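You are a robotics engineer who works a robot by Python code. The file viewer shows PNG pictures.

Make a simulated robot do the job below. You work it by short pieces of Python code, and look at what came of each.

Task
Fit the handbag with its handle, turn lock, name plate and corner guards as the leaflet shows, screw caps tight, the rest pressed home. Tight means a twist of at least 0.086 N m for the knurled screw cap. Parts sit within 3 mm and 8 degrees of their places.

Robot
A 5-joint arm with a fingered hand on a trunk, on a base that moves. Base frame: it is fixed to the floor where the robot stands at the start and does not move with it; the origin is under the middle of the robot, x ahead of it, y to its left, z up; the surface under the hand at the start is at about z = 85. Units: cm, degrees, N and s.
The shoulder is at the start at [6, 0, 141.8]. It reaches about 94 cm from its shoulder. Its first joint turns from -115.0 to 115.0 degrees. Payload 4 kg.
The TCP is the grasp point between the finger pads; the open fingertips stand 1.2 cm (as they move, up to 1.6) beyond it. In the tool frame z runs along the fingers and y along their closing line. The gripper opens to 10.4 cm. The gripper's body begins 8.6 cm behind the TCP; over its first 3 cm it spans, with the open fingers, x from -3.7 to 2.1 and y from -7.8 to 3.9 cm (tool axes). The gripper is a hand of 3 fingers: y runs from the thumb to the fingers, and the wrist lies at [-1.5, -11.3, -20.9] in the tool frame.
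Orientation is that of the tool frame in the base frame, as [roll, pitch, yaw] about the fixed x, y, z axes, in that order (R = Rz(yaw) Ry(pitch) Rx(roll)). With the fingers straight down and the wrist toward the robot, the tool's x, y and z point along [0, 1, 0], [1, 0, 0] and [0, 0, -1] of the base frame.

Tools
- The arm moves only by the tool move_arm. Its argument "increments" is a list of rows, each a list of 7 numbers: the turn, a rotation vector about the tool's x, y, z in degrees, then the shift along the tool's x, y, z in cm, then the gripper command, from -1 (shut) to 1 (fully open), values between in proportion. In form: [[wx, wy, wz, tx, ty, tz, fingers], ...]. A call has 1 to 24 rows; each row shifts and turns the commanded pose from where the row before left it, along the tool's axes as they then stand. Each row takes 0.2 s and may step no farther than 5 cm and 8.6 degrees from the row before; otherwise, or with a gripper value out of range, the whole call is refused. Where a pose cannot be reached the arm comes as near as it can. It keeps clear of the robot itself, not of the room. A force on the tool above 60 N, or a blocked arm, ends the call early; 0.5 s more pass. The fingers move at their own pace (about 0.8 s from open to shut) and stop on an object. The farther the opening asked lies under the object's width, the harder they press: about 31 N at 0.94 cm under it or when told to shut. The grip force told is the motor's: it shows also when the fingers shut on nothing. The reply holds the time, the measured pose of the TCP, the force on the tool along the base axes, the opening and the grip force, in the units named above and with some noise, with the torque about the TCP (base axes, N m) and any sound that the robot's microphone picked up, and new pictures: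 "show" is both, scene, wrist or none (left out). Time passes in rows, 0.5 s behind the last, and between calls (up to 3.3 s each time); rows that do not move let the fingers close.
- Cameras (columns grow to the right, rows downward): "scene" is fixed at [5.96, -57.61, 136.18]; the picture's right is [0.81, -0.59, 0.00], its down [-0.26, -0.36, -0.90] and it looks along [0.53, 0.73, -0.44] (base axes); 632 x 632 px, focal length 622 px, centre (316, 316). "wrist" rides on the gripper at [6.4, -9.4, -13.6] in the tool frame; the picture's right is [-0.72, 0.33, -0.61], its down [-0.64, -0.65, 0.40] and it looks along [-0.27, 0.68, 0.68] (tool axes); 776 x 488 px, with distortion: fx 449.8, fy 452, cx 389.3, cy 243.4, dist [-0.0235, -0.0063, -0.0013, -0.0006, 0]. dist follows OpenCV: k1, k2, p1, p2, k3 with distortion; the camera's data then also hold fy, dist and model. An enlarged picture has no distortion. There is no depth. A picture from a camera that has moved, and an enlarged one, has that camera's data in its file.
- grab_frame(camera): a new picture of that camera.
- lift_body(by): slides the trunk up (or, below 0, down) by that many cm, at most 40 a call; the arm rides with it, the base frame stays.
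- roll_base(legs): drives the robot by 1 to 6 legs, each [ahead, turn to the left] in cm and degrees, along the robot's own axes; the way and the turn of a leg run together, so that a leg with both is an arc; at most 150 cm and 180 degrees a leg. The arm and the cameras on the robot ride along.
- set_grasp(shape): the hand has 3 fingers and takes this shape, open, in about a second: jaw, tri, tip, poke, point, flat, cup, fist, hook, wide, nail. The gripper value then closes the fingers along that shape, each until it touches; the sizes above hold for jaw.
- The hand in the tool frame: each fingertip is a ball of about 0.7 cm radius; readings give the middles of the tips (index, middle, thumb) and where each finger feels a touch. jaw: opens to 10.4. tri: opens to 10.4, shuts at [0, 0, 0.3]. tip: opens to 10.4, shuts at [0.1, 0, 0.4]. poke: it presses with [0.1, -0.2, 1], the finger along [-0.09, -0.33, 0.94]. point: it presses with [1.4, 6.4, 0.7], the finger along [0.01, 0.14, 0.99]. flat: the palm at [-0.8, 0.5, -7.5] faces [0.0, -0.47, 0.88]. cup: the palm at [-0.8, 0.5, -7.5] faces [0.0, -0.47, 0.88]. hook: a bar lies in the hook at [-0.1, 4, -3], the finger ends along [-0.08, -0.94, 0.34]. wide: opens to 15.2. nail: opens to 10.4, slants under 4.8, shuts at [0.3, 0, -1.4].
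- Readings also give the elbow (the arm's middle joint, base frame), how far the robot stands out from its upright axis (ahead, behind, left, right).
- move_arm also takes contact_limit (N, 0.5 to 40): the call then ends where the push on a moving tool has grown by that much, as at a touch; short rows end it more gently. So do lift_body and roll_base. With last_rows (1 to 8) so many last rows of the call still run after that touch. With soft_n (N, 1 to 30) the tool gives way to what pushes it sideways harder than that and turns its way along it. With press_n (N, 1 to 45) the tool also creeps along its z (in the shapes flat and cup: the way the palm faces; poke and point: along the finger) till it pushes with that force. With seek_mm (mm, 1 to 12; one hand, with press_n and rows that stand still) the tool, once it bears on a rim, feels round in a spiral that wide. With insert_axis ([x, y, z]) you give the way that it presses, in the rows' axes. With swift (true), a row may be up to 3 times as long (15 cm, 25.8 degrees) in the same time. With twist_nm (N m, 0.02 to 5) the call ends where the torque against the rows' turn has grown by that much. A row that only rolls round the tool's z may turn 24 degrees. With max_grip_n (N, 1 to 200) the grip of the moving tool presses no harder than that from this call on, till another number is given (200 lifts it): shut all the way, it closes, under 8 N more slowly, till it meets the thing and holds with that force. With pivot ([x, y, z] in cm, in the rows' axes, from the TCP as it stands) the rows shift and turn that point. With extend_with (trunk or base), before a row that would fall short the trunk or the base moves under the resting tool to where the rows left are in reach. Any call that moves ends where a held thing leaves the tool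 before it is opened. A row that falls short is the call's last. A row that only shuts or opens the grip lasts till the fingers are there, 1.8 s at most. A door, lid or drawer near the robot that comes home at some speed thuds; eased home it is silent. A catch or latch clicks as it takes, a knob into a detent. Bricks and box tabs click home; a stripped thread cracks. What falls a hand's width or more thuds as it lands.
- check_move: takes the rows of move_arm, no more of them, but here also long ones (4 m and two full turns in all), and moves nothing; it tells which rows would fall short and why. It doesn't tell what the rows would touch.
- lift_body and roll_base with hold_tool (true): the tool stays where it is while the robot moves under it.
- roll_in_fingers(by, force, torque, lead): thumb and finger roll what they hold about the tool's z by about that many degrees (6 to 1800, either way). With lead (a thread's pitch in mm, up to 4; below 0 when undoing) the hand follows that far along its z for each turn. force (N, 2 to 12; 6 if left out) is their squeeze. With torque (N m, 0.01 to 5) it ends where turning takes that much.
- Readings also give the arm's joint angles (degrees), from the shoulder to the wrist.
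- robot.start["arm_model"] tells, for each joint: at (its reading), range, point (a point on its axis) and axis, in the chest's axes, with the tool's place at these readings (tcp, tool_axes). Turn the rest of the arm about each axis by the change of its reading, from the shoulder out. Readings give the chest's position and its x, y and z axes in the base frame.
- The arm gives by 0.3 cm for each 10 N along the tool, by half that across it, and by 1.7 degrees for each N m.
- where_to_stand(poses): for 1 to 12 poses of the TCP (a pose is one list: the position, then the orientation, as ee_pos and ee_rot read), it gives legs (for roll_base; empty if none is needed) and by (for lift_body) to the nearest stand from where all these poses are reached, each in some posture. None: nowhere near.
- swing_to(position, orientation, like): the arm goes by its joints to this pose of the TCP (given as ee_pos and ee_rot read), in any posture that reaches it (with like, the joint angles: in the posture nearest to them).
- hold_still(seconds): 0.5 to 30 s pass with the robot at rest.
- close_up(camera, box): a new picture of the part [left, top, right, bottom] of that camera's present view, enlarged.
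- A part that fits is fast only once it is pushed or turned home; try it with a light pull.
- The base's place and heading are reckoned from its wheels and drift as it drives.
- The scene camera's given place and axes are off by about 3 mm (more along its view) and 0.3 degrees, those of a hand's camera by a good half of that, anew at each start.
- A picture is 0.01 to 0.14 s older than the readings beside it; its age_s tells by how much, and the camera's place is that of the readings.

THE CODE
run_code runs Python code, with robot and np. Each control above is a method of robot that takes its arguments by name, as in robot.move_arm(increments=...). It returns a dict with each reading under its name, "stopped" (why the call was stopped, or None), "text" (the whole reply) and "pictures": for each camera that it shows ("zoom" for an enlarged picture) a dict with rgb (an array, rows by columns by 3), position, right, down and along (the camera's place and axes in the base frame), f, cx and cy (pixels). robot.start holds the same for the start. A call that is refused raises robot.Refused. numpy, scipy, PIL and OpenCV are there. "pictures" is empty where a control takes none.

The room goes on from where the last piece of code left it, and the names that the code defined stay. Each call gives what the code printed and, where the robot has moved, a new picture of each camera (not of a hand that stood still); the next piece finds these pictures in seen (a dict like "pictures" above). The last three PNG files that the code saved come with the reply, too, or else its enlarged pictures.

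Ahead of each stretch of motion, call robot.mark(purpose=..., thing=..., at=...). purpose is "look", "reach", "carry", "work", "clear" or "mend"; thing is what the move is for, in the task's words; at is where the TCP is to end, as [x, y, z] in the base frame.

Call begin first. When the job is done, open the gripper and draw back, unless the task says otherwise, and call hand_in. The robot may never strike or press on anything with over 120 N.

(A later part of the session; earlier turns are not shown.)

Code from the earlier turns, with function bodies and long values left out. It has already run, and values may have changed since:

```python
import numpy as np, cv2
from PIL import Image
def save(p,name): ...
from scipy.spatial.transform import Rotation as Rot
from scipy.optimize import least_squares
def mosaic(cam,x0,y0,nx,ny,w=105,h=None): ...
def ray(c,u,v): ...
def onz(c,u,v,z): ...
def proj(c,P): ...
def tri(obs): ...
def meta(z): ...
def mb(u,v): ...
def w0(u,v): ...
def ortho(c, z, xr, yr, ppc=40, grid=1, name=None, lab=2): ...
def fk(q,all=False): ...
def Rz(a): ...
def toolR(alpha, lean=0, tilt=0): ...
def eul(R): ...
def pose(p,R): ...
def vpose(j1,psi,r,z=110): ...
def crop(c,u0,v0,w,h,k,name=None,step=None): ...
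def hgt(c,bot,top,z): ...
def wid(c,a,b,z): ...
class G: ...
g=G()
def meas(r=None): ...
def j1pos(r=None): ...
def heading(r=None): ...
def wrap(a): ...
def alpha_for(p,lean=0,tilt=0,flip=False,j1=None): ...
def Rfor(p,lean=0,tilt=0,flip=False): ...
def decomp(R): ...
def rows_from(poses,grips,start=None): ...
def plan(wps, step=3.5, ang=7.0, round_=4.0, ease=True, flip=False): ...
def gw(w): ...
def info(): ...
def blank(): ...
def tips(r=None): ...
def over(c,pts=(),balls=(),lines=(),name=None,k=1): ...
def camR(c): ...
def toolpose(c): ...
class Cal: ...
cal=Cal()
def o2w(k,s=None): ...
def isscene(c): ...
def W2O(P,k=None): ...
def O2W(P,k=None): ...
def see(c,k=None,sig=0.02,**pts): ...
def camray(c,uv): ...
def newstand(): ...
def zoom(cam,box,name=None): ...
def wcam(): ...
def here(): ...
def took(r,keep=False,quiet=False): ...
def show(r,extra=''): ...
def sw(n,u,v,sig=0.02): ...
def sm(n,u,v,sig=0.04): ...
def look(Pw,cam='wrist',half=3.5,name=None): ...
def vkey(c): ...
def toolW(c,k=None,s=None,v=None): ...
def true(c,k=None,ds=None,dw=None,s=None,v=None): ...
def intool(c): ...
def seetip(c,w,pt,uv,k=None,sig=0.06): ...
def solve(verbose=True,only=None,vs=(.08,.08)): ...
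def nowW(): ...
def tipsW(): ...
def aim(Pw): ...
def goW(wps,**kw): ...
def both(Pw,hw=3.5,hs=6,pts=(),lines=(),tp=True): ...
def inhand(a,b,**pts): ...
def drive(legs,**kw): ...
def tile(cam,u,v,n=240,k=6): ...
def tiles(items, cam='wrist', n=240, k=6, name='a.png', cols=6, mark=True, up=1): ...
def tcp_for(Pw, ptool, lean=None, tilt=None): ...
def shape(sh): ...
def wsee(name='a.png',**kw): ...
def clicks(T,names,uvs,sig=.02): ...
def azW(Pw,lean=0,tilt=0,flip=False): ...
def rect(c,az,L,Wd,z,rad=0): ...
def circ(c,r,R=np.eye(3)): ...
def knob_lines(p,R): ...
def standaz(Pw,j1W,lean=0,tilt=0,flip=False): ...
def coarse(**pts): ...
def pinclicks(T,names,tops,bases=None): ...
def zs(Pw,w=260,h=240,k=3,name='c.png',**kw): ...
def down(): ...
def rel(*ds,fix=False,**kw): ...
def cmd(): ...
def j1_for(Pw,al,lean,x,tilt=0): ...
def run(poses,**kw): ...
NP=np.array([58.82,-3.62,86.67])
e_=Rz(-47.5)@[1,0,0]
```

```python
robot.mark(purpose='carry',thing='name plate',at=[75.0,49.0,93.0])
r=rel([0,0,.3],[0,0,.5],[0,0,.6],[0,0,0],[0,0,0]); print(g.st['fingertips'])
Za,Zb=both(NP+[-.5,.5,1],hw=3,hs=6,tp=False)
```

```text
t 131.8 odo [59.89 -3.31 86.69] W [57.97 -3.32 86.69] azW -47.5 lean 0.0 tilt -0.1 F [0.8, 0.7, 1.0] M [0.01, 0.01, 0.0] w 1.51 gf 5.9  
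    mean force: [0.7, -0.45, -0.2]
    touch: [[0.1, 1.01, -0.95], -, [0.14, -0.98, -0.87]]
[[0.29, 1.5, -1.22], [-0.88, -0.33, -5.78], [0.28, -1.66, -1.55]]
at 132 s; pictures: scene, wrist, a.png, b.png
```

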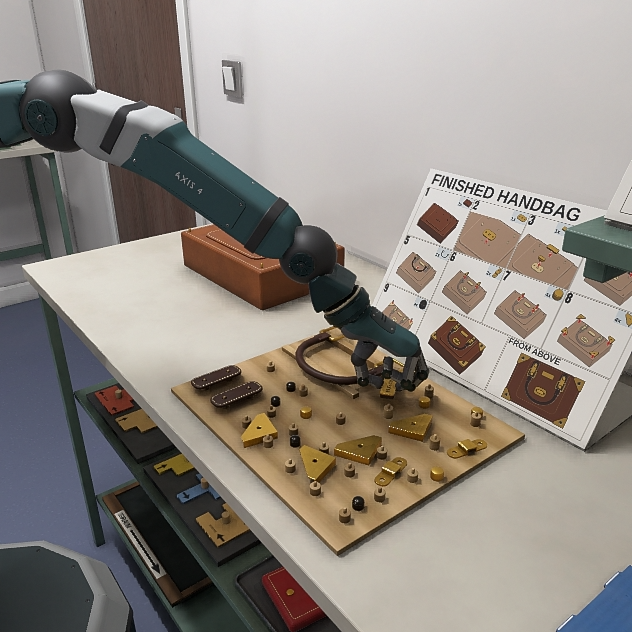

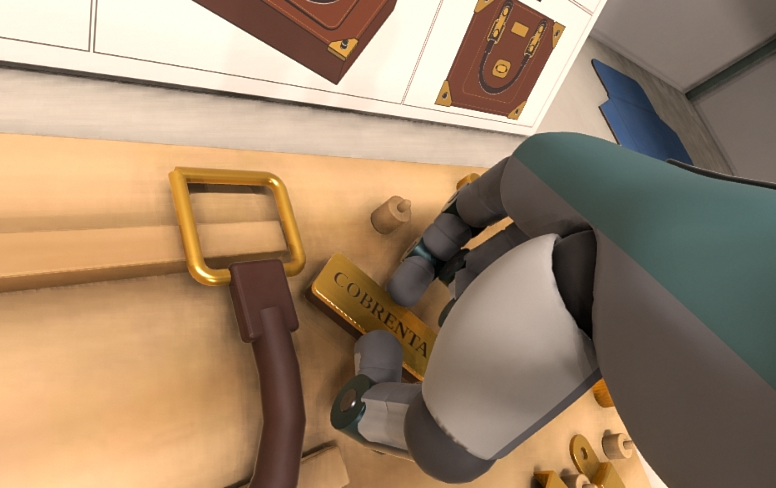

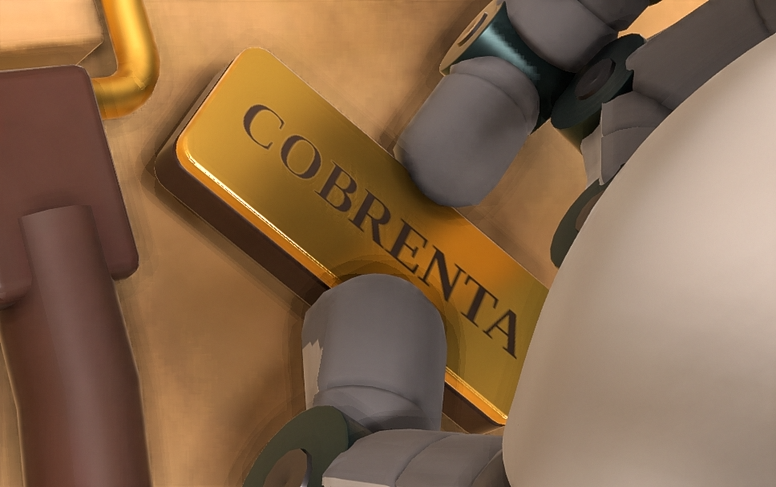

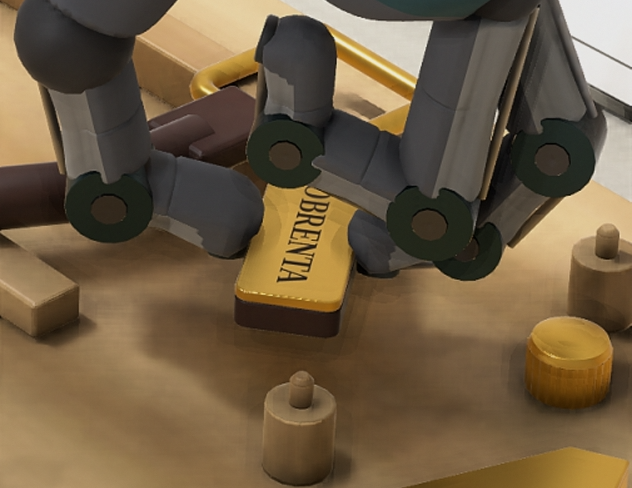

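```python
r=goW([[57.9,-3.3,92.5],[49,7,99]],step=2.5,round_=5)
p,R=nowW(); Pc=p+R@[.5,0,-1]
Za=look(Pc,'wrist',2.6,'a.png'); Zb=look(Pc,'scene',4.5); Zb=crop(Zb,100,130,440,400,2,'b.png'); print(g.st['fingertips'])
```

```text
t 134.5 odo [50.89  7.1  98.89] W [48.93  7.05 98.89] azW -47.5 lean 0.3 tilt -0.0 F [0.4, 0.5, -0.3] M [0.0, 0.02, -0.02] w 1.49 gf 5.7  
    touch: [[-0.03, 0.99, -0.87], -, [-0.03, -1.07, -0.97]]
[[0.29, 1.5, -1.22], [-0.88, -0.33, -5.78], [0.28, -1.66, -1.55]]
at 134 s; pictures: scene, wrist, a.png, b.png
```

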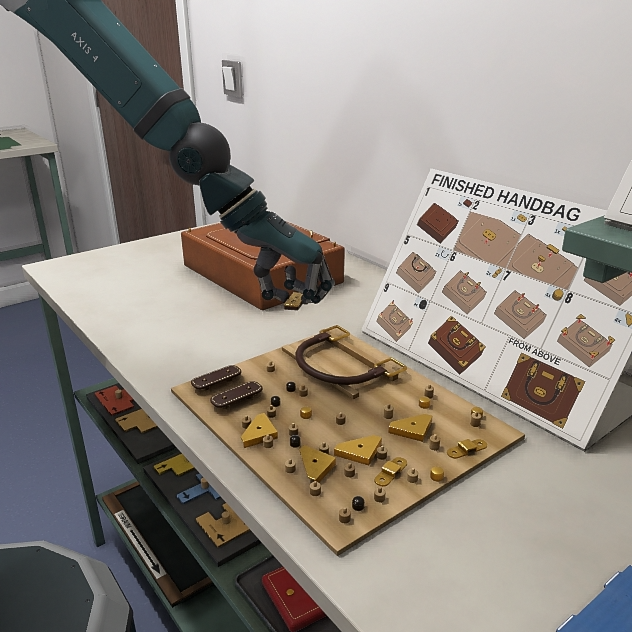

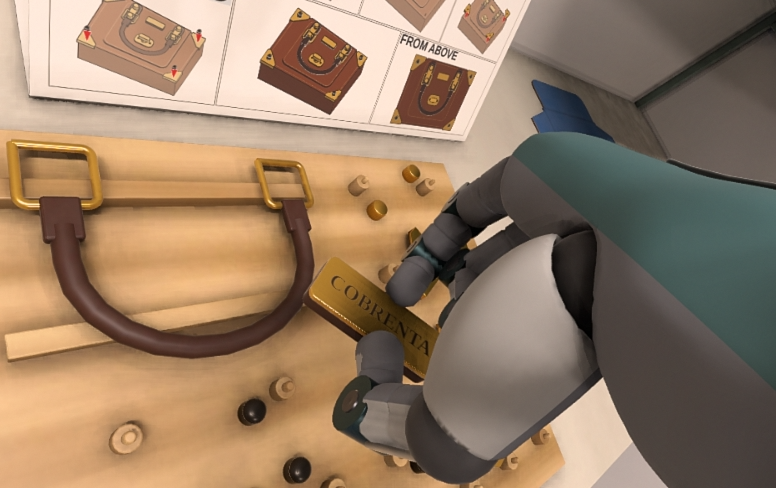

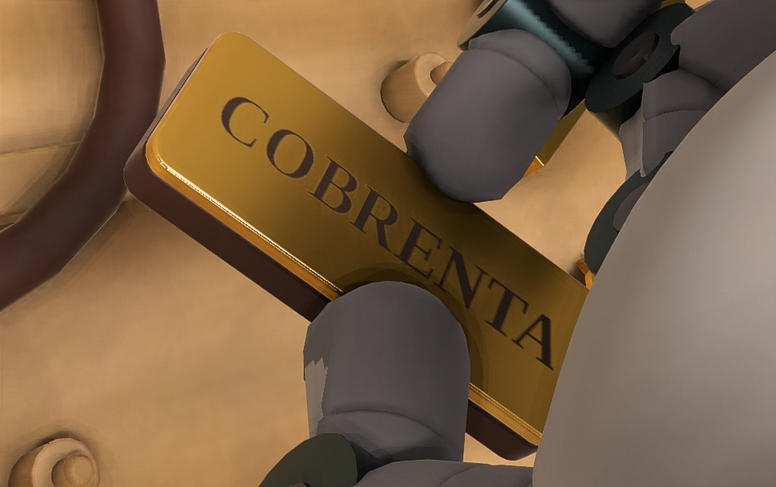

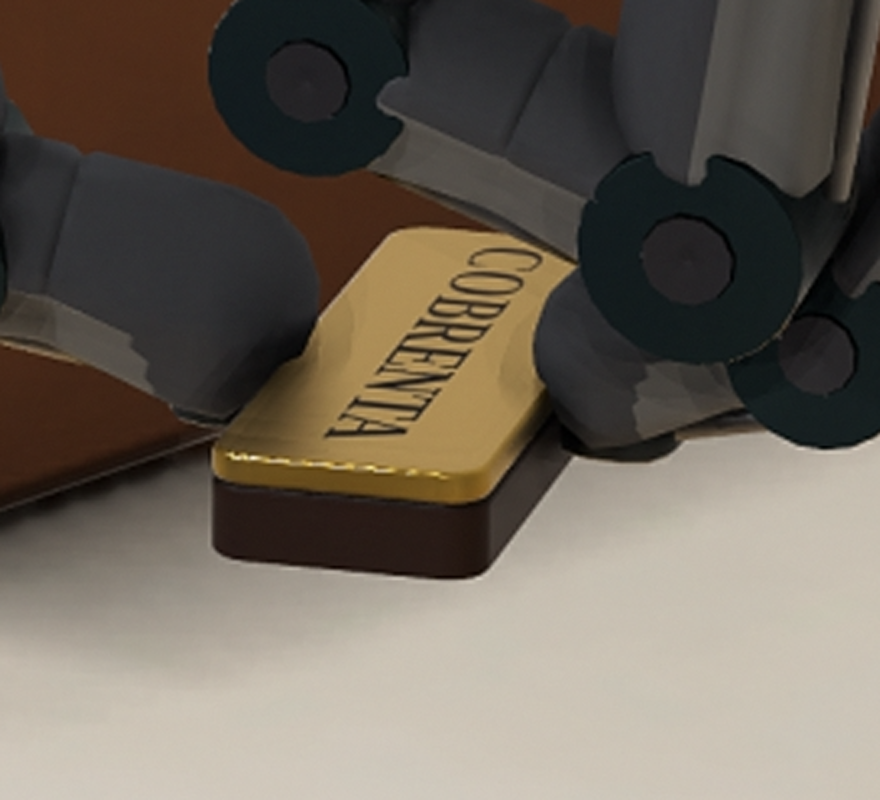

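```python
HELP7=r'''
def densify(C,d=0.04):
    S=np.r_[0,np.cumsum(np.linalg.norm(np.diff(C,axis=0),axis=1))]; t=np.linspace(0,S[-1],max(8,int(S[-1]/d)))
    return np.stack([np.interp(t,S,C[:,j]) for j in range(3)],1)
def seg_dist(uv,C):
    a=C[:-1];b=C[1:];d=b-a;t=np.clip(np.sum((uv-a)*d,1)/np.maximum(np.sum(d*d,1),1e-9),0,1);e=uv-(a+t[:,None]*d);n=np.linalg.norm(e,axis=1);i=np.argmin(n)
    return n[i]*np.sign(d[i,0]*e[i,1]-d[i,1]*e[i,0])
def fitpart(model,P0,R0_,obs,dims=None,dsig=.05,rsig=(10,10,20),psig=(1,1,1),sig=.02,verbose=True):
    # obs: (true camera, curve name, [pixels]); a curve of one point is a point feature
    dims=dims or {}; keys=list(dims)
    def un(x): return np.array(P0)+x[:3],R0_@Rot.from_rotvec(x[3:6],degrees=True).as_matrix(),{k:dims[k]+x[6+i] for i,k in enumerate(keys)}
    def f(x):
        P,R,D=un(x); M=model(**D); out=[]
        for c,n,pts in obs:
            sc=np.dot(P-c['position'],c['along'])/c['f']; C=proj(c,P+np.atleast_2d(M[n])@R.T)
            for uv in pts: out+=list((np.array(uv)-C)*sc/sig) if C.ndim==1 else [seg_dist(np.array(uv,float),C)*sc/sig]
        return np.r_[out,x[:3]/psig,x[3:6]/rsig,x[6:]/dsig]
    sol=least_squares(f,np.zeros(6+len(keys)),loss='soft_l1',f_scale=2,x_scale=np.r_[[.1]*3,[2]*3,[.1]*len(keys)],diff_step=None); P,R,D=un(sol.x)
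    if verbose:
        r=sol.fun[:-(6+len(keys))]*sig; sd=np.sqrt(np.diag(np.linalg.inv(sol.jac.T@sol.jac)))
        print('fit P',P,'rpy',eul(R),{k:round(v,2) for k,v in D.items()},'rms %.3f max %.3f'%(np.sqrt(np.mean(r**2)),np.abs(r).max()),'sd',sd[:6])
    return P,R,D
def mlines(model,P,R,D={},only=None): return [P+C@R.T for n,C in model(**D).items() if np.ndim(C)==2 and len(C)>1 and (only is None or n in only)]
def hold(P,R):
    p,Rt=nowW(); g.Pt=Rt.T@(P-p); g.Rt=Rt.T@R; print('in hand',g.Pt,'part rpy now',eul(R),'tool az %.1f'%decomp(Rt)[0])
def part():
    p,Rt=nowW(); return p+Rt@g.Pt,Rt@g.Rt
Z3_=np.zeros(3)
def m_name(L=5.4,W=2.0,H=0.71): return dict(top=rect(Z3_,0,L-.04,W-.04,H-.02,.33),bot=rect(Z3_,0,L-.02,W-.02,0.01,.35))
'''
exec(HELP7); open('help7.py','w').write(HELP7)
a,b=true(Za),true(Zb)
obsN=[(a,'top',[(250,40),(400,148),(490,212),(580,281),(200,62),(155,135),(200,193),(320,283),(480,402),(525,434)]),(a,'bot',[(127,160),(140,203),(220,258),(305,317),(470,437),(505,459)]),
(b,'bot',[(230,558),(350,569),(465,579),(520,520),(565,462)]),(b,'top',[(420,227),(490,233),(370,262),(325,320),(225,437),(300,463),(420,475)])]
P,Rp,D=fitpart(m_name,p+R@[.6,0,-.45],Rz(43),obsN,dims=dict(L=5.4,W=2.0,H=.71)); hold(P,Rp); DN=D
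A=over(a,lines=mlines(m_name,P,Rp,D)); B=over(b,lines=mlines(m_name,P,Rp,D)); Image.fromarray(np.hstack([np.array(A)[:487,100:620],np.array(B)[150:637,150:650]])).save('a.png')
```

```text
fit P [49.307  7.374 99.299] rpy [-1.783  6.299 41.194] {'L': np.float64(5.41), 'W': np.float64(2.01), 'H': np.float64(0.76)} rms 0.021 max 0.040 sd [0.015 0.014 0.015 0.699 0.235 0.259]
in hand [ 0.502  0.019 -0.407] part rpy now [-1.783  6.299 41.194] tool az -47.5
at 134 s; pictures: a.png
```

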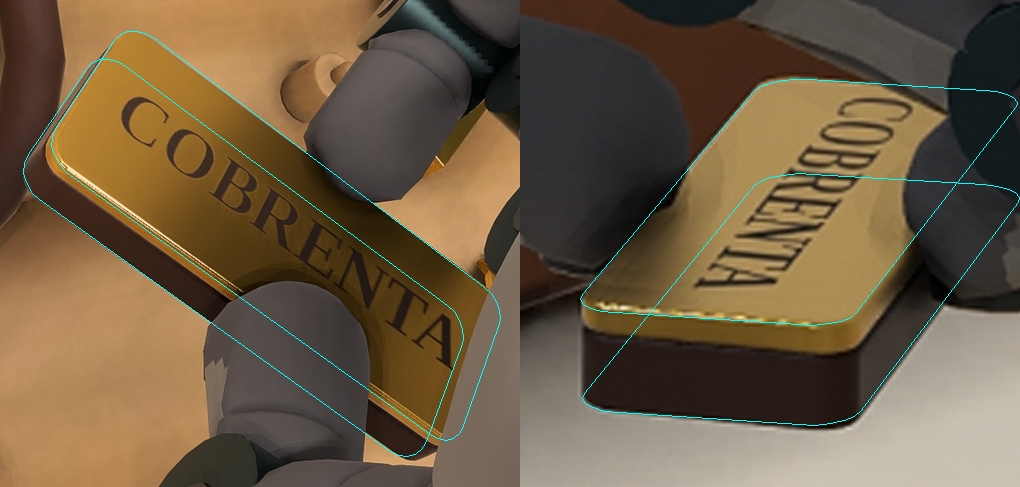

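```python
print(O2W(g.st['chest position']),heading()+cal.stand[cal.k][2], j1_for(cal.L['np_t']+[0,-.5,-.5],4.8,6,-0.2))
drive([[0,60.5],[-24.3,0]])
g.lean=6
r=goW([[71.5,46.5,96.8]],step=2.5)
```

```text
[  0.057  49.058 119.94 ] 30.477268101672582 (29.3, np.float64(65.6), np.float64(114.1))
t 139.1 odo [62.95 44.62 98.78] W [60.85 44.62 98.78] azW 11.1 lean 0.0 tilt 0.0 F [-1.2, 0.1, 0.3] M [-0.01, -0.03, -0.01] w 1.48 gf 6.3  
    touch: [[-0.02, 1.09, -0.86], -, [-0.06, -1.06, -0.88]]
   J1 W [ -0.503  30.923 119.845] heading W 88.59 odo [1.27, 25.13, 88.4]
t 140.9 odo [73.79 46.48 96.86] W [71.68 46.53 96.86] azW 2.6 lean 5.8 tilt -0.0 F [-0.8, 0.7, -0.2] M [-0.02, 0.05, -0.02] w 1.48 gf 5.8  
    touch: [[0.04, 0.96, -0.92], -, [0.02, -0.94, -0.9]]
at 141 s; pictures: scene, wrist
```

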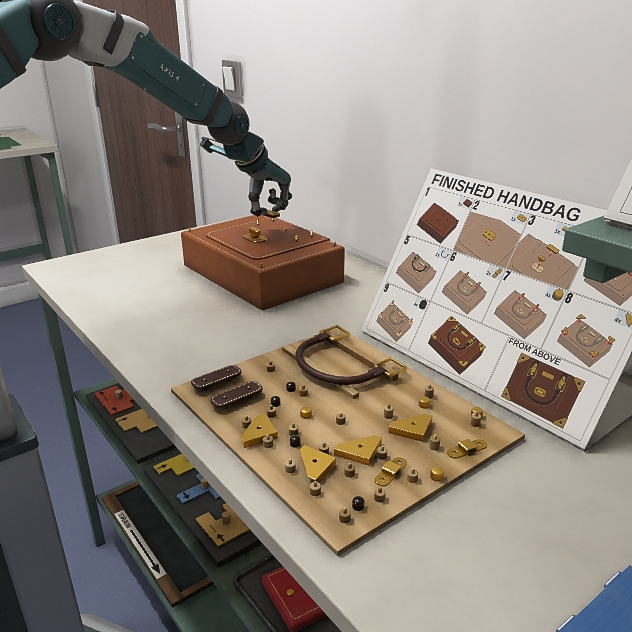

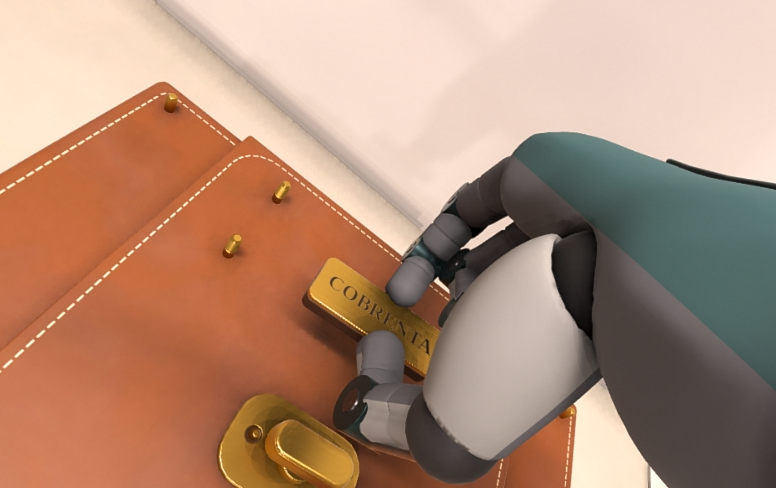

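```python
def drive(legs,**kw):
    h0=heading(); r=robot.roll_base(legs=[[float(a),float(b)] for a,b in legs],**kw); g.st=r; newstand()
    tot=sum(b for a,b in legs); dh=tot+wrap(heading()-h0-tot); cal.stand[cal.k][2]+=0.029*dh
    took(r); print('   J1 W',O2W(j1pos()),'base W',O2W(r['chest position'])[:2],'heading W %.2f'%(heading()+cal.stand[cal.k][2])); return r
coarse(cfl_t=(172,97),sfl_t=(287,185),snl_t=(238,239),pl_t=(256,434),cnr_t=(572,411)) if False else coarse(cfl_t=(172,97),sfl_t=(287,185),snl_t=(238,239),pl_t=(256,434))
NA=['cfl','sfl','snl','pl']
T3=tiles(NA+[(570,412)],cols=5,n=220,name='a.png')
p,R=nowW(); Pc=p+R@[.5,0,-1]
Za=look(Pc,'wrist',2.6); Zb=look(Pc,'scene',5); Zb=crop(Zb,100,200,440,260,2.5)
P,Rp=part(); over(true(Za),lines=mlines(m_name,P,Rp,DN),name='b.png'); over(true(Zb),lines=mlines(m_name,P,Rp,DN),name='c.png'); print(P,eul(Rp))
```

```text
rms cm 0.042 worst [(('pl_t', 6, 'W'), [0.07, 0.02]), (('sfl_t', 6, 'W'), [-0.01, -0.03]), (('cfl_t', 6, 'W'), [-0.02, -0.01])]
stand 6 [-1.549 -0.143  2.168] view [ 0.003  0.001  0.009  0.    -0.     0.003]
[71.368 49.524 97.317] [-1.7    0.788 93.234]
at 141 s; pictures: a.png, b.png, c.png
```

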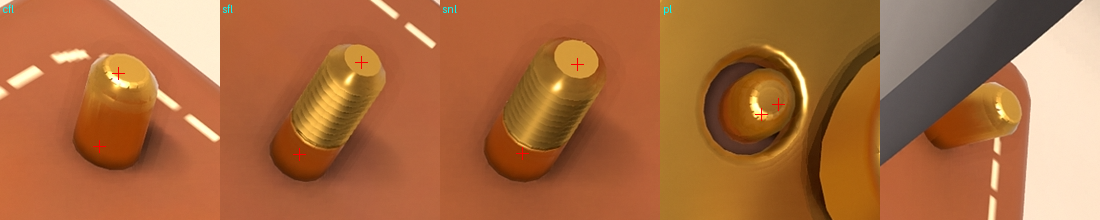

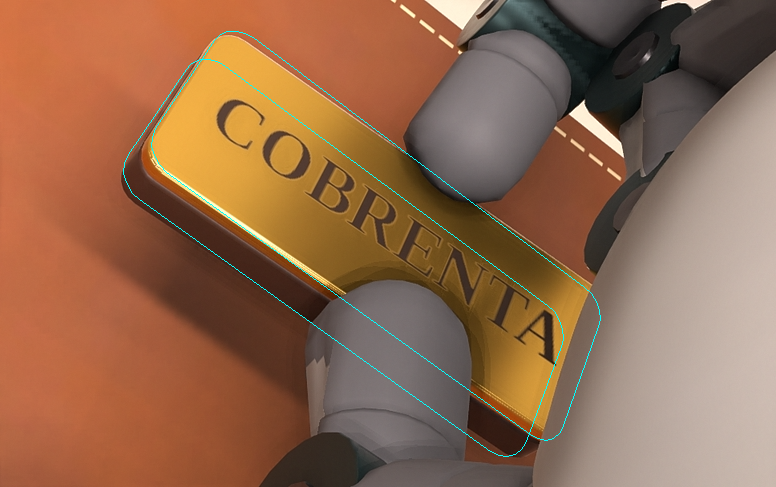

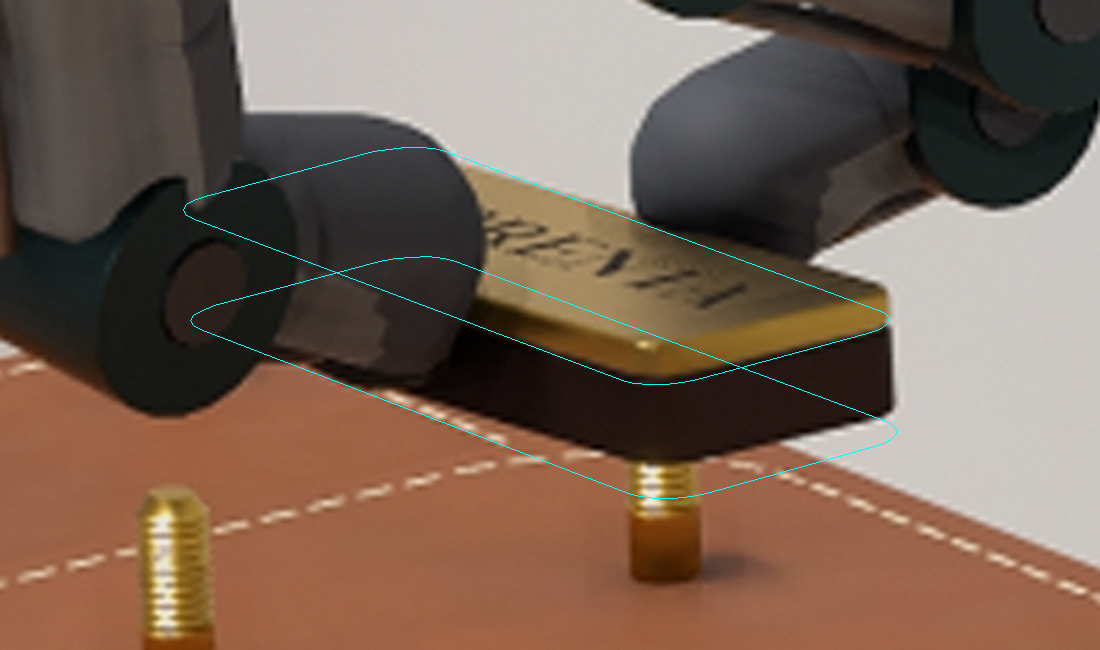

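```python
print(proj(true(T3[4]),cal.L['cfr_t']))
pinclicks(T3,NA+['cfr'],[(125,69),(364,60),(576,59),(773,96),(1008,107)],[(108,139),(300,153),(520,150),None,None]); solve()
a,b=true(Za),true(Zb)
obsN=[(a,'top',[(250,42),(400,152),(490,214),(580,282),(196,62),(150,135),(200,202),(320,287),(480,400),(525,429)]),(a,'bot',[(125,165),(140,207),(220,262),(305,320),(470,435),(505,456)]),
(b,'bot',[(450,393),(550,434),(655,461),(750,443),(870,419)]),(b,'top',[(470,168),(600,205),(830,266),(880,285),(520,307),(600,335),(720,328),(820,305)])]
P,Rp,D=fitpart(lambda:m_name(**DN),*part(),obsN); hold(P,Rp)
print(cal.L['np_b'],cal.L['np_t'])
for le in (6,7,8,9):
    A,_=o2w(cal.k); print(le,eul(A@Rfor(aim(cal.L['np_t']+[0,-.5,0]),le,0)@g.Rt))
```

```text
[1014.075   93.85 ]
rms cm 0.038 worst [(('tip', 1, 'W'), [-0.14, 0.11]), (('rail_b', 0, 'S'), [-0.09, 0.06]), (('tip', 1, 'S'), [0.18, -0.06])]
scene [-0.156  0.098  0.153 -0.02   0.257 -0.019] 
wrist [-0.066  0.168  0.105  0.316  0.231 -0.043] +- [0.044 0.043 0.061 0.085 0.08  0.12 ]
stand 6 [-1.403 -0.619  2.533] view [ 0.004 -0.002  0.024 -0.064 -0.011  0.008]
fit P [71.25  49.486 97.457] rpy [ 0.147  3.443 93.282] {} rms 0.025 max 0.071 sd [0.017 0.015 0.016 0.514 0.43  0.37 ]
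in hand [ 0.508 -0.091 -0.524] part rpy now [ 0.147  3.443 93.282] tool az 4.9
[74.815 48.835 93.539] [74.815 48.839 93.972]
6 [ 0.21   3.174 92.151]
7 [ 0.239  2.175 90.796]
8 [ 0.267  1.175 89.454]
9 [ 0.296  0.176 88.127]
at 141 s; pictures: none, as the robot has not moved
```

```python
tg=tcp_for(cal.L['np_t']+[0,0,0.35],g.Pt); print(tg)
r=goW([tg+[0,0,1.0],tg],step=1.2,round_=1.2)
NA=['cfl','sfl','snl']; T3=tiles(NA,cols=5,n=220,name='a.png')
P,Rp=part(); Za=look(P,'wrist',2.6); Zb=look(P,'scene',5); Zb=crop(Zb,100,200,440,260,2.5)
pts=[cal.L['np_t'],cal.L['np_b'],P]
over(true(Za),pts=pts,lines=mlines(m_name,P,Rp,DN),name='b.png'); over(true(Zb),pts=pts,lines=mlines(m_name,P,Rp,DN),name='c.png'); print(P,eul(Rp))
```

```text
[74.936 48.395 93.748]
t 142.6 odo [77.38 45.54 93.73] W [75.   48.26 93.73] azW 3.9 lean 5.9 tilt 0.0 F [0.4, 0.4, -1.6] M [-0.01, -0.02, 0.01] w 1.48 gf 6.1  
    touch: [[-0.09, 0.97, -0.9], -, [-0.01, -0.93, -0.89]]
[74.883 48.703 94.298] [ 0.211  3.295 92.217]
at 143 s; pictures: scene, wrist, a.png, b.png, c.png
```

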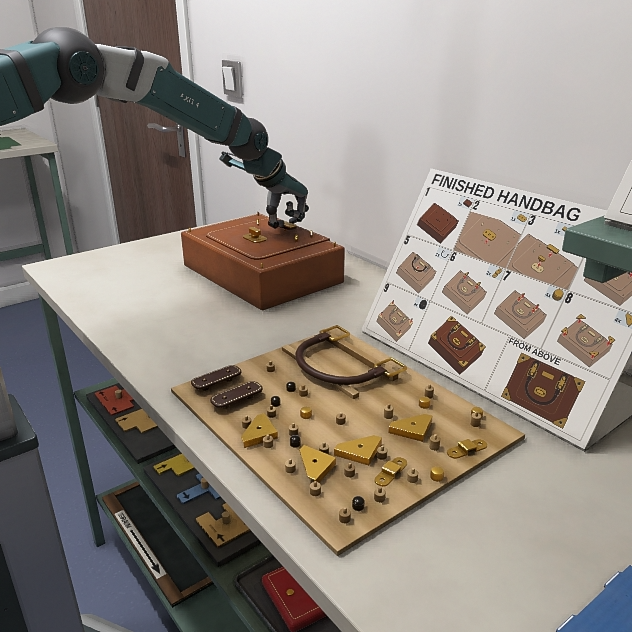

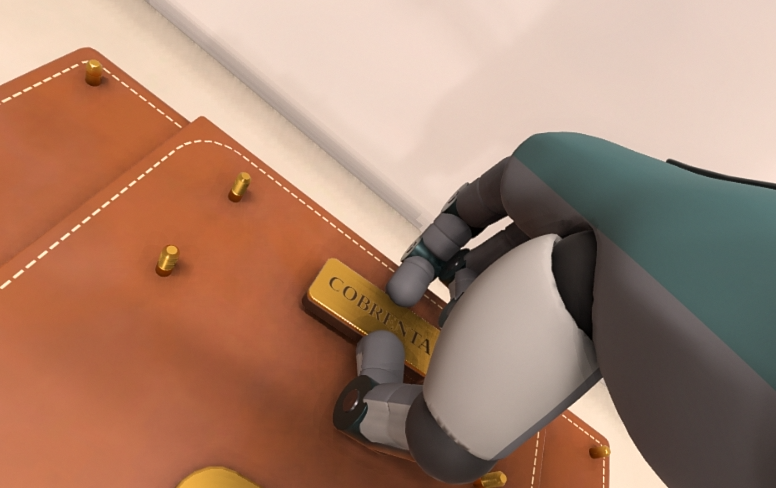

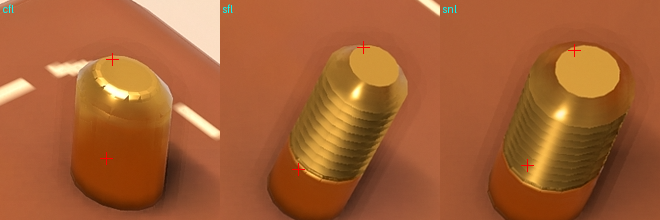

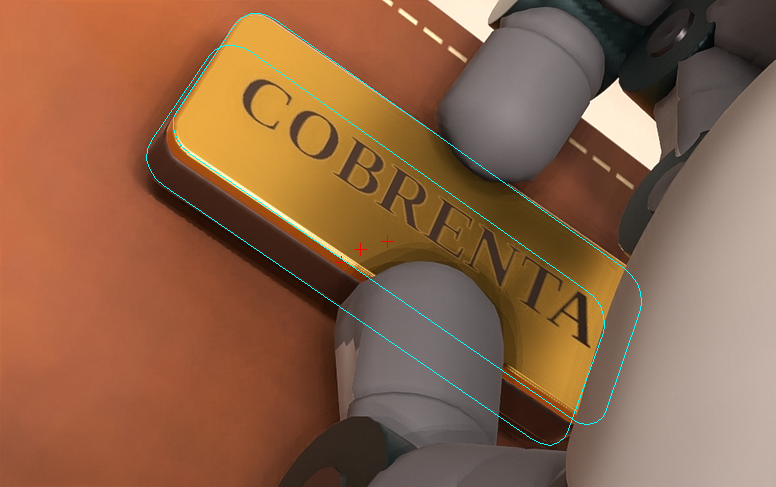

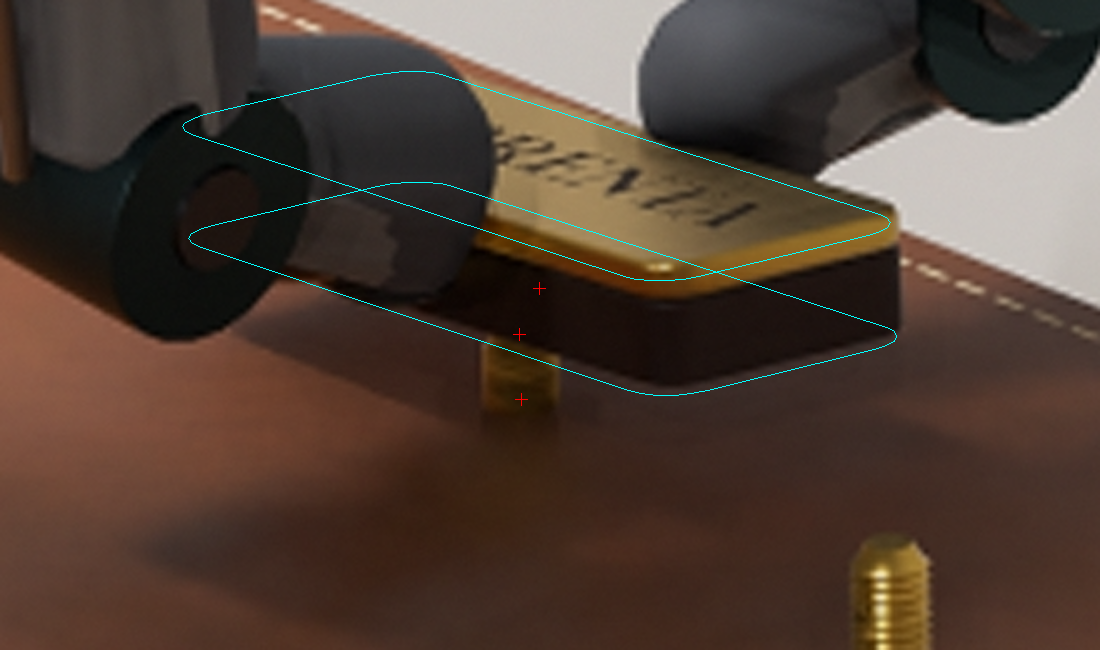

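```python
pinclicks(T3,NA,[(124,75),(374,65),(587,72)])
u,v=proj(true(Zb),P); seetip(Zb,g.cam,g.Pt,(u+6,v-9),sig=.02); solve()
P,Rp=part(); e=cal.L['np_t']-P; print('to go',e)
r=rel([e[0],e[1],-0.05],[0,0,-0.15],[0,0,-0.15],[0,0,-0.15],[0,0,-0.15],[0,0,-0.15],[0,0,-0.15],contact_limit=3)
P,Rp=part(); Zb=look(P,'scene',5); Zb=crop(Zb,100,200,440,260,2.5)
over(true(Zb),pts=[cal.L['np_b'],P],lines=mlines(m_name,P,Rp,DN,['bot']),name='c.png'); print(P-cal.L['np_b'])
```

```text
rms cm 0.037 worst [(('tip', 1, 'W'), [-0.12, 0.11]), (('rail_b', 0, 'S'), [-0.09, 0.06]), (('tip', 1, 'S'), [0.2, -0.06])]
scene [-0.156  0.119  0.153 -0.023  0.269 -0.021] 
wrist [-0.051  0.151  0.107  0.312  0.216 -0.037] +- [0.043 0.042 0.057 0.082 0.078 0.119]
stand 6 [-1.365 -0.693  2.59 ] view [ 0.032  0.056  0.005 -0.02  -0.001  0.035]
to go [-0.16   0.028 -0.324]
t 144.2 odo [77.23 45.58 92.97] W [74.87 48.29 92.97] azW 4.0 lean 5.8 tilt -0.1 F [-0.5, -0.4, 3.4] M [-0.02, -0.01, -0.02] w 1.48 gf 6.1  
    touch: [[0.0, 1.04, -0.86], -, [0.04, -1.0, -0.87]]
[-0.026 -0.048  0.001]
at 144 s; pictures: scene, wrist, c.png
```

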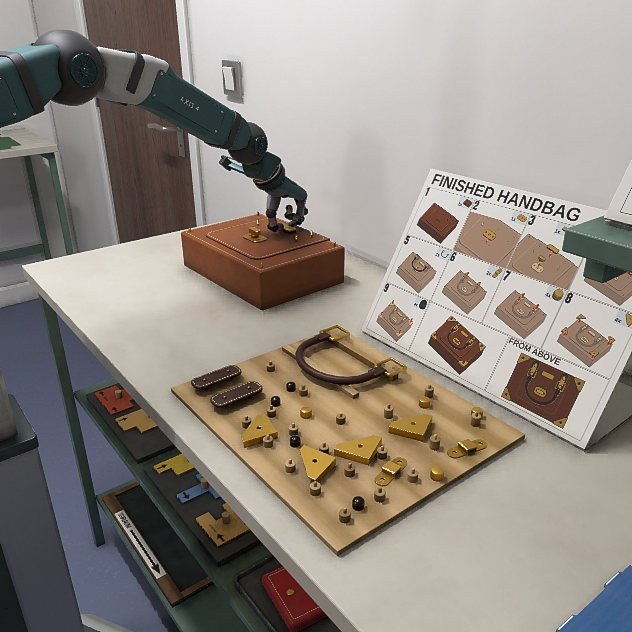

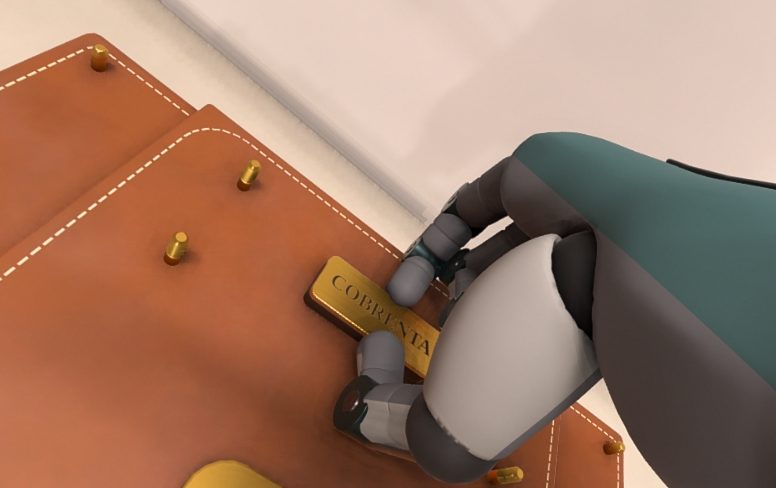

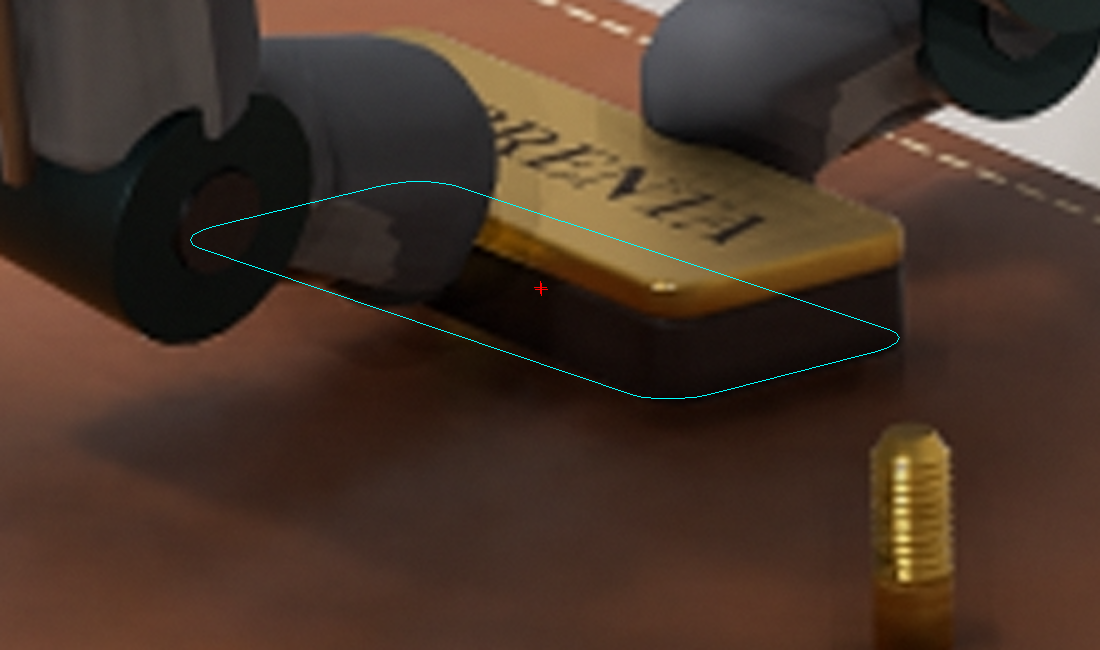

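```python
robot.mark(purpose='work',thing='name plate',at=[74.9,48.3,92.8])
r=rel(*[[0,0,0]]*6,press_n=16,insert_axis=down(),max_grip_n=18)
Zb=look(P,'scene',5); Zb=crop(Zb,100,200,440,260,2.5); over(true(Zb),lines=[rect(cal.L['np_b'],93.5,5.4,2.0,cal.L['np_b'][2]+.74,.35)],name='c.png')
```

```text
t 145.6 odo [77.16 45.69 92.7 ] W [74.79 48.4  92.7 ] azW 4.0 lean 6.0 tilt -0.6 F [-5.0, 0.2, 16.2] M [-0.03, 0.02, -0.02] w 1.55 gf 18.4  
    mean force: [-3.55, 0.12, 11.72]
    touch: [[-0.14, 1.01, -0.9], -, [-0.13, -0.97, -0.97]]
    heard: snap
at 146 s; pictures: scene, wrist, c.png
```

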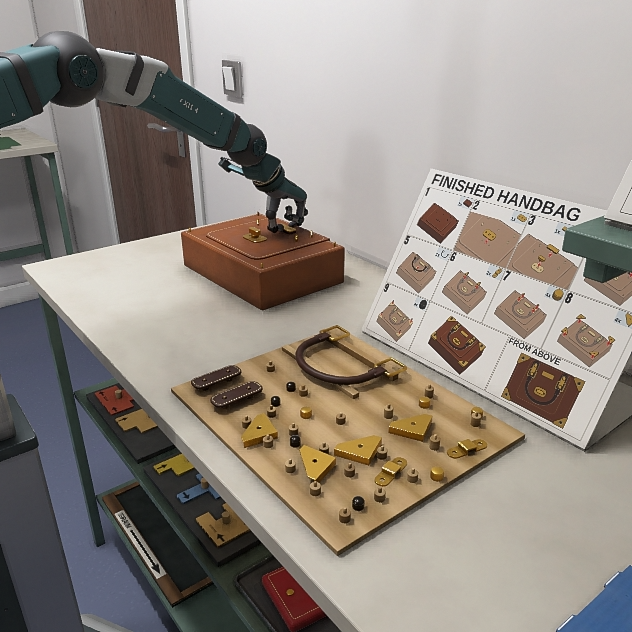

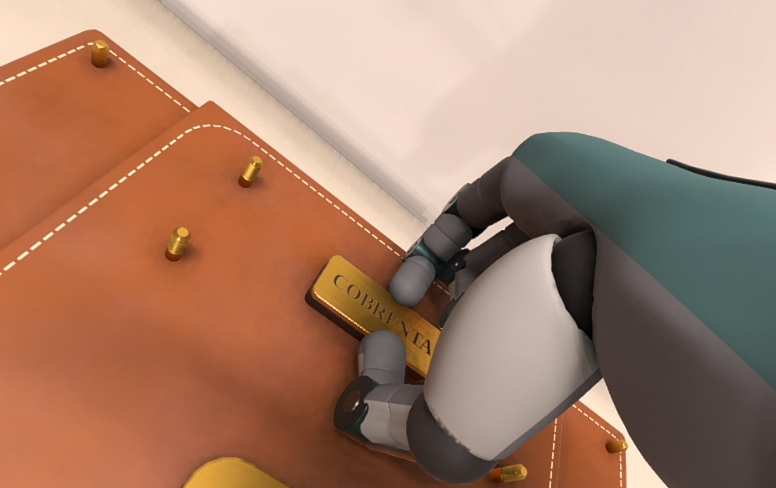

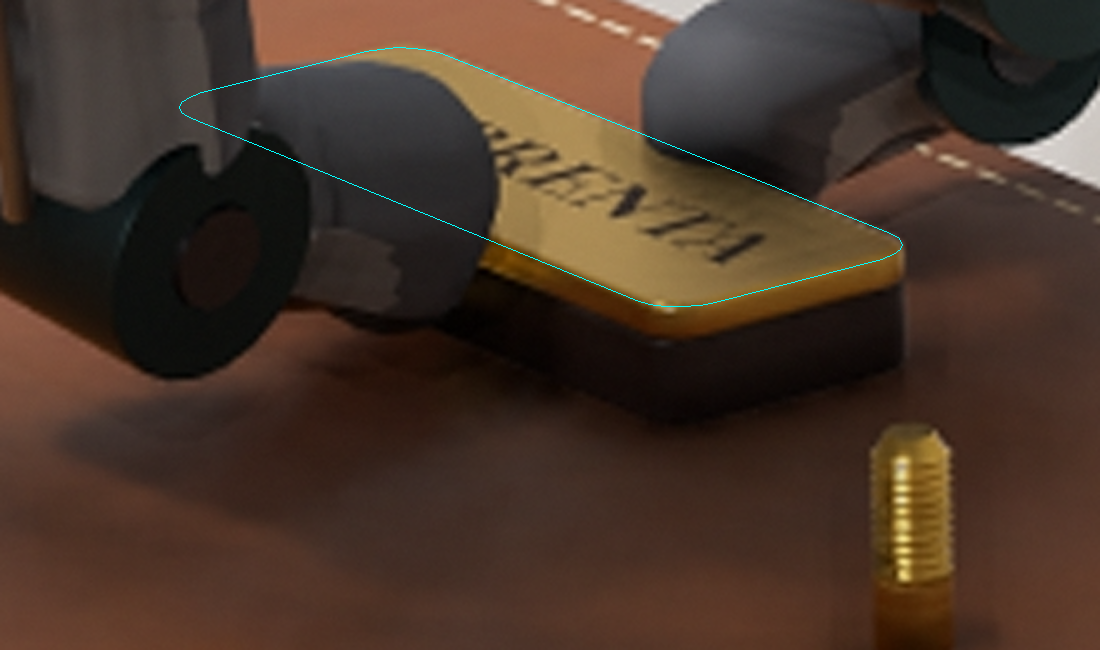

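```python
def pull(target=-2.5,k=13.,grip_n=10):
    for i in range(3):
        Fz=g.st.get('mean force',g.st['force'])[2]; d=(Fz-target)/k
        if Fz<target+1.0: break
        z0=here()[0][2]; n=max(1,int(np.ceil(d/.45)))
        rel(*([[0,0,d/n]]*n+[[0,0,0]]*2),max_grip_n=grip_n)
        if i and here()[0][2]-z0>0.6*d: print('   came free?'); return False
    return g.st.get('mean force',g.st['force'])[2]<target+1.0
print(g.st.keys())
ok=pull(); print('holds',ok)
if ok:
    robot.mark(purpose='clear',thing='name plate',at=[62,44,99])
    r=rel([0,0,-0.1],[0,0,0],[0,0,0.3],grip=[gw(2.4),gw(2.9),gw(3.0)])
    g.lean=0
    r=goW([([74.8,48.4,97],6,0),([60,44,99.5],0,0)],step=3,round_=3)
    Za=look(cal.L['np_b'],'wrist',6); over(true(Za),lines=[rect(cal.L['np_b'],93.5,5.4,2.0,cal.L['np_b'][2]+.74,.35)],name='a.png')
```

```text
dict_keys(['stopped', 'text', 'time_s', 'ee_pos', 'ee_rot', 'force', 'mean force', 'moment', 'gripper_width', 'grasp_force', 'shape', 'fingertips', 'touch', 'joint angles', 'elbow', "joints allow a turn about the tool's z of", 'trunk travel left (down, up)', 'robot x, y, heading', 'stands out', 'chest position', 'chest axes', 'heard', 'pictures'])
t 146.8 odo [77.21 45.55 92.89] W [74.85 48.27 92.89] azW 4.0 lean 5.8 tilt -0.0 F [-0.3, 0.3, 1.2] M [0.0, 0.04, 0.01] w 1.40 gf 10.9  
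    mean force: [0.25, 0.06, 1.12]
    touch: [[-0.17, 0.98, -0.76], -, [0.05, -0.98, -0.94]]
t 147.5 odo [77.11 45.64 93.11] W [74.74 48.35 93.11] azW 3.9 lean 5.8 tilt 0.1 F [0.6, -0.9, -4.3] M [0.02, 0.02, -0.01] w 1.34 gf 9.9  
    mean force: [0.44, -1.05, -3.55]
    touch: [[-0.14, 0.83, -0.75], -, [0.0, -1.05, -0.81]]
   came free?
holds False
at 148 s; pictures: scene, wrist
```

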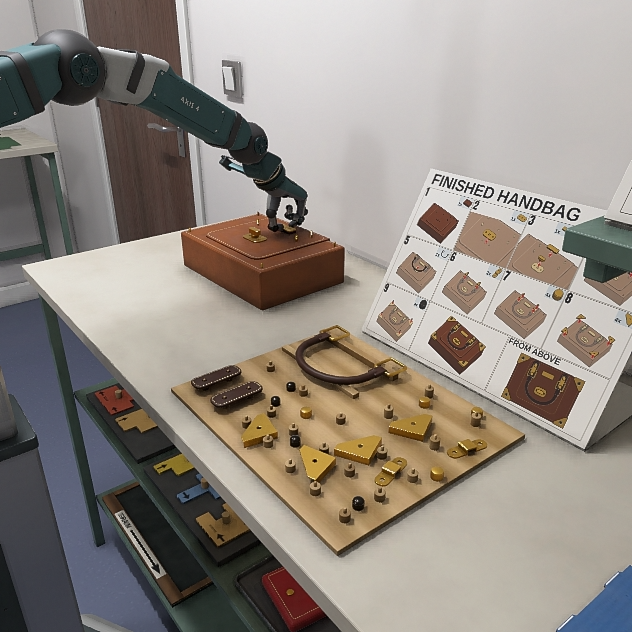

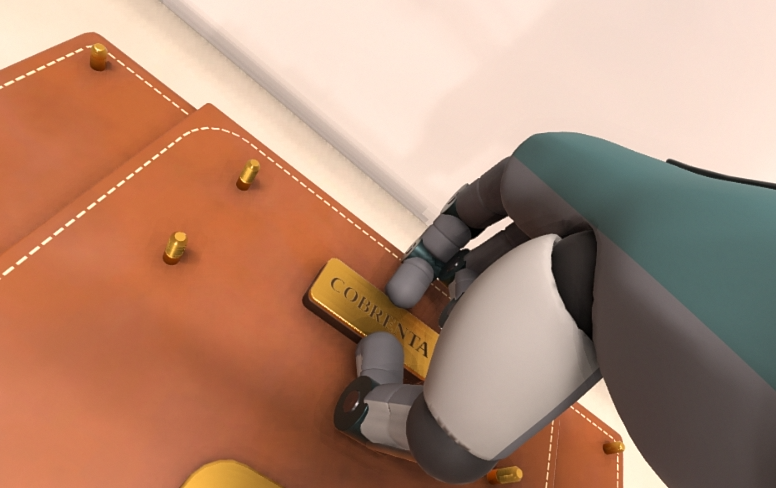

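```python
def pull(target=-2.5,k=13.,grip_n=10):
    F=lambda: g.st.get('mean force',g.st['force'])[2]
    f0=g.st['force'][2]
    for i in range(3):
        d=(f0-target)/k; n=max(1,int(np.ceil(d/.45)))
        rel(*([[0,0,d/n]]*n+[[0,0,0]]*2),max_grip_n=grip_n); f0=F()
        if f0<target+1.0: return True
    return False
robot.mark(purpose='clear',thing='name plate',at=[58,40,99.5])
r=rel([0,0,-0.15],[0,0,0],[0,0,0.3],grip=[gw(2.4),gw(2.9),gw(3.0)])
g.lean=0
r=goW([([74.8,48.4,97.5],6,0),([56,40,99.5],0,0)],step=3.5,round_=3)
Za=look(cal.L['np_b']+[-3,0,0],'wrist',8); over(true(Za),lines=[rect(cal.L['np_b'],93.5,5.4,2.0,cal.L['np_b'][2]+.74,.35)],name='a.png')
TA=(cal.L['tabA_n']+cal.L['tabA_f'])/2; TB=(cal.L['tabB_n']+cal.L['tabB_f'])/2
print(TA,TB,O2W(j1pos()),j1_for(TA,1.6,0,0.5),j1_for(TB,1.6,0,.5))
robot.mark(purpose='reach',thing='leather tab for the handle, left',at=[40.0,15.1,87.5])
shape('jaw')
dy=j1_for(TA+[0,.25,0],1.6,0,0.5)[0]-O2W(j1pos())[1]
drive([[dy,0]])
r=goW([TA+[0,.25,7]],grip=gw(8.8))
```

```text
t 149.0 odo [77.07 45.64 93.39] W [74.7  48.35 93.39] azW 4.0 lean 5.9 tilt -0.1 F [0.2, -0.6, -0.2] M [0.01, -0.01, 0.0] w 3.00 gf 0.3  
t 151.3 odo [57.95 38.17 99.63] W [55.94 40.02 99.63] azW 7.9 lean 0.0 tilt -0.1 F [-1.0, -0.1, -0.3] M [0.02, 0.0, -0.03] w 3.01 gf 0.1  
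[39.951 14.823 87.507] [40.093  9.018 87.515] [ -0.078  30.507 119.86 ] (12.2, np.float64(28.2), np.float64(108.4)) (6.4, np.float64(28.3), np.float64(108.4))
t 152.2 odo [57.97 38.18 99.64] W [55.96 40.03 99.64] azW 7.9 lean 0.0 tilt -0.0 F [0.1, 0.1, -0.7] M [0.0, 0.0, 0.0] w 9.55 gf 0.1  
   tips [[0.57, 5.91, 0.28], [-1.05, 5.26, 0.57], [0.11, -5.79, 0.2]]
t 154.2 odo [57.58 20.07 99.58] W [56.39 21.92 99.58] azW 7.9 lean 0.1 tilt -0.0 F [0.4, -0.2, 0.1] M [-0.01, 0.02, -0.01] w 9.68 gf 0.1  
   J1 W [  0.181  12.56  119.898] base W [0.294 6.562] heading W 91.07
t 156.8 odo [40.73 13.96 94.53] W [39.83 15.06 94.53] azW 1.6 lean 0.1 tilt -0.1 F [0.3, 0.2, -0.1] M [0.0, 0.02, -0.03] w 8.52 gf 0.0
at 157 s; pictures: scene, wrist, a.png
```

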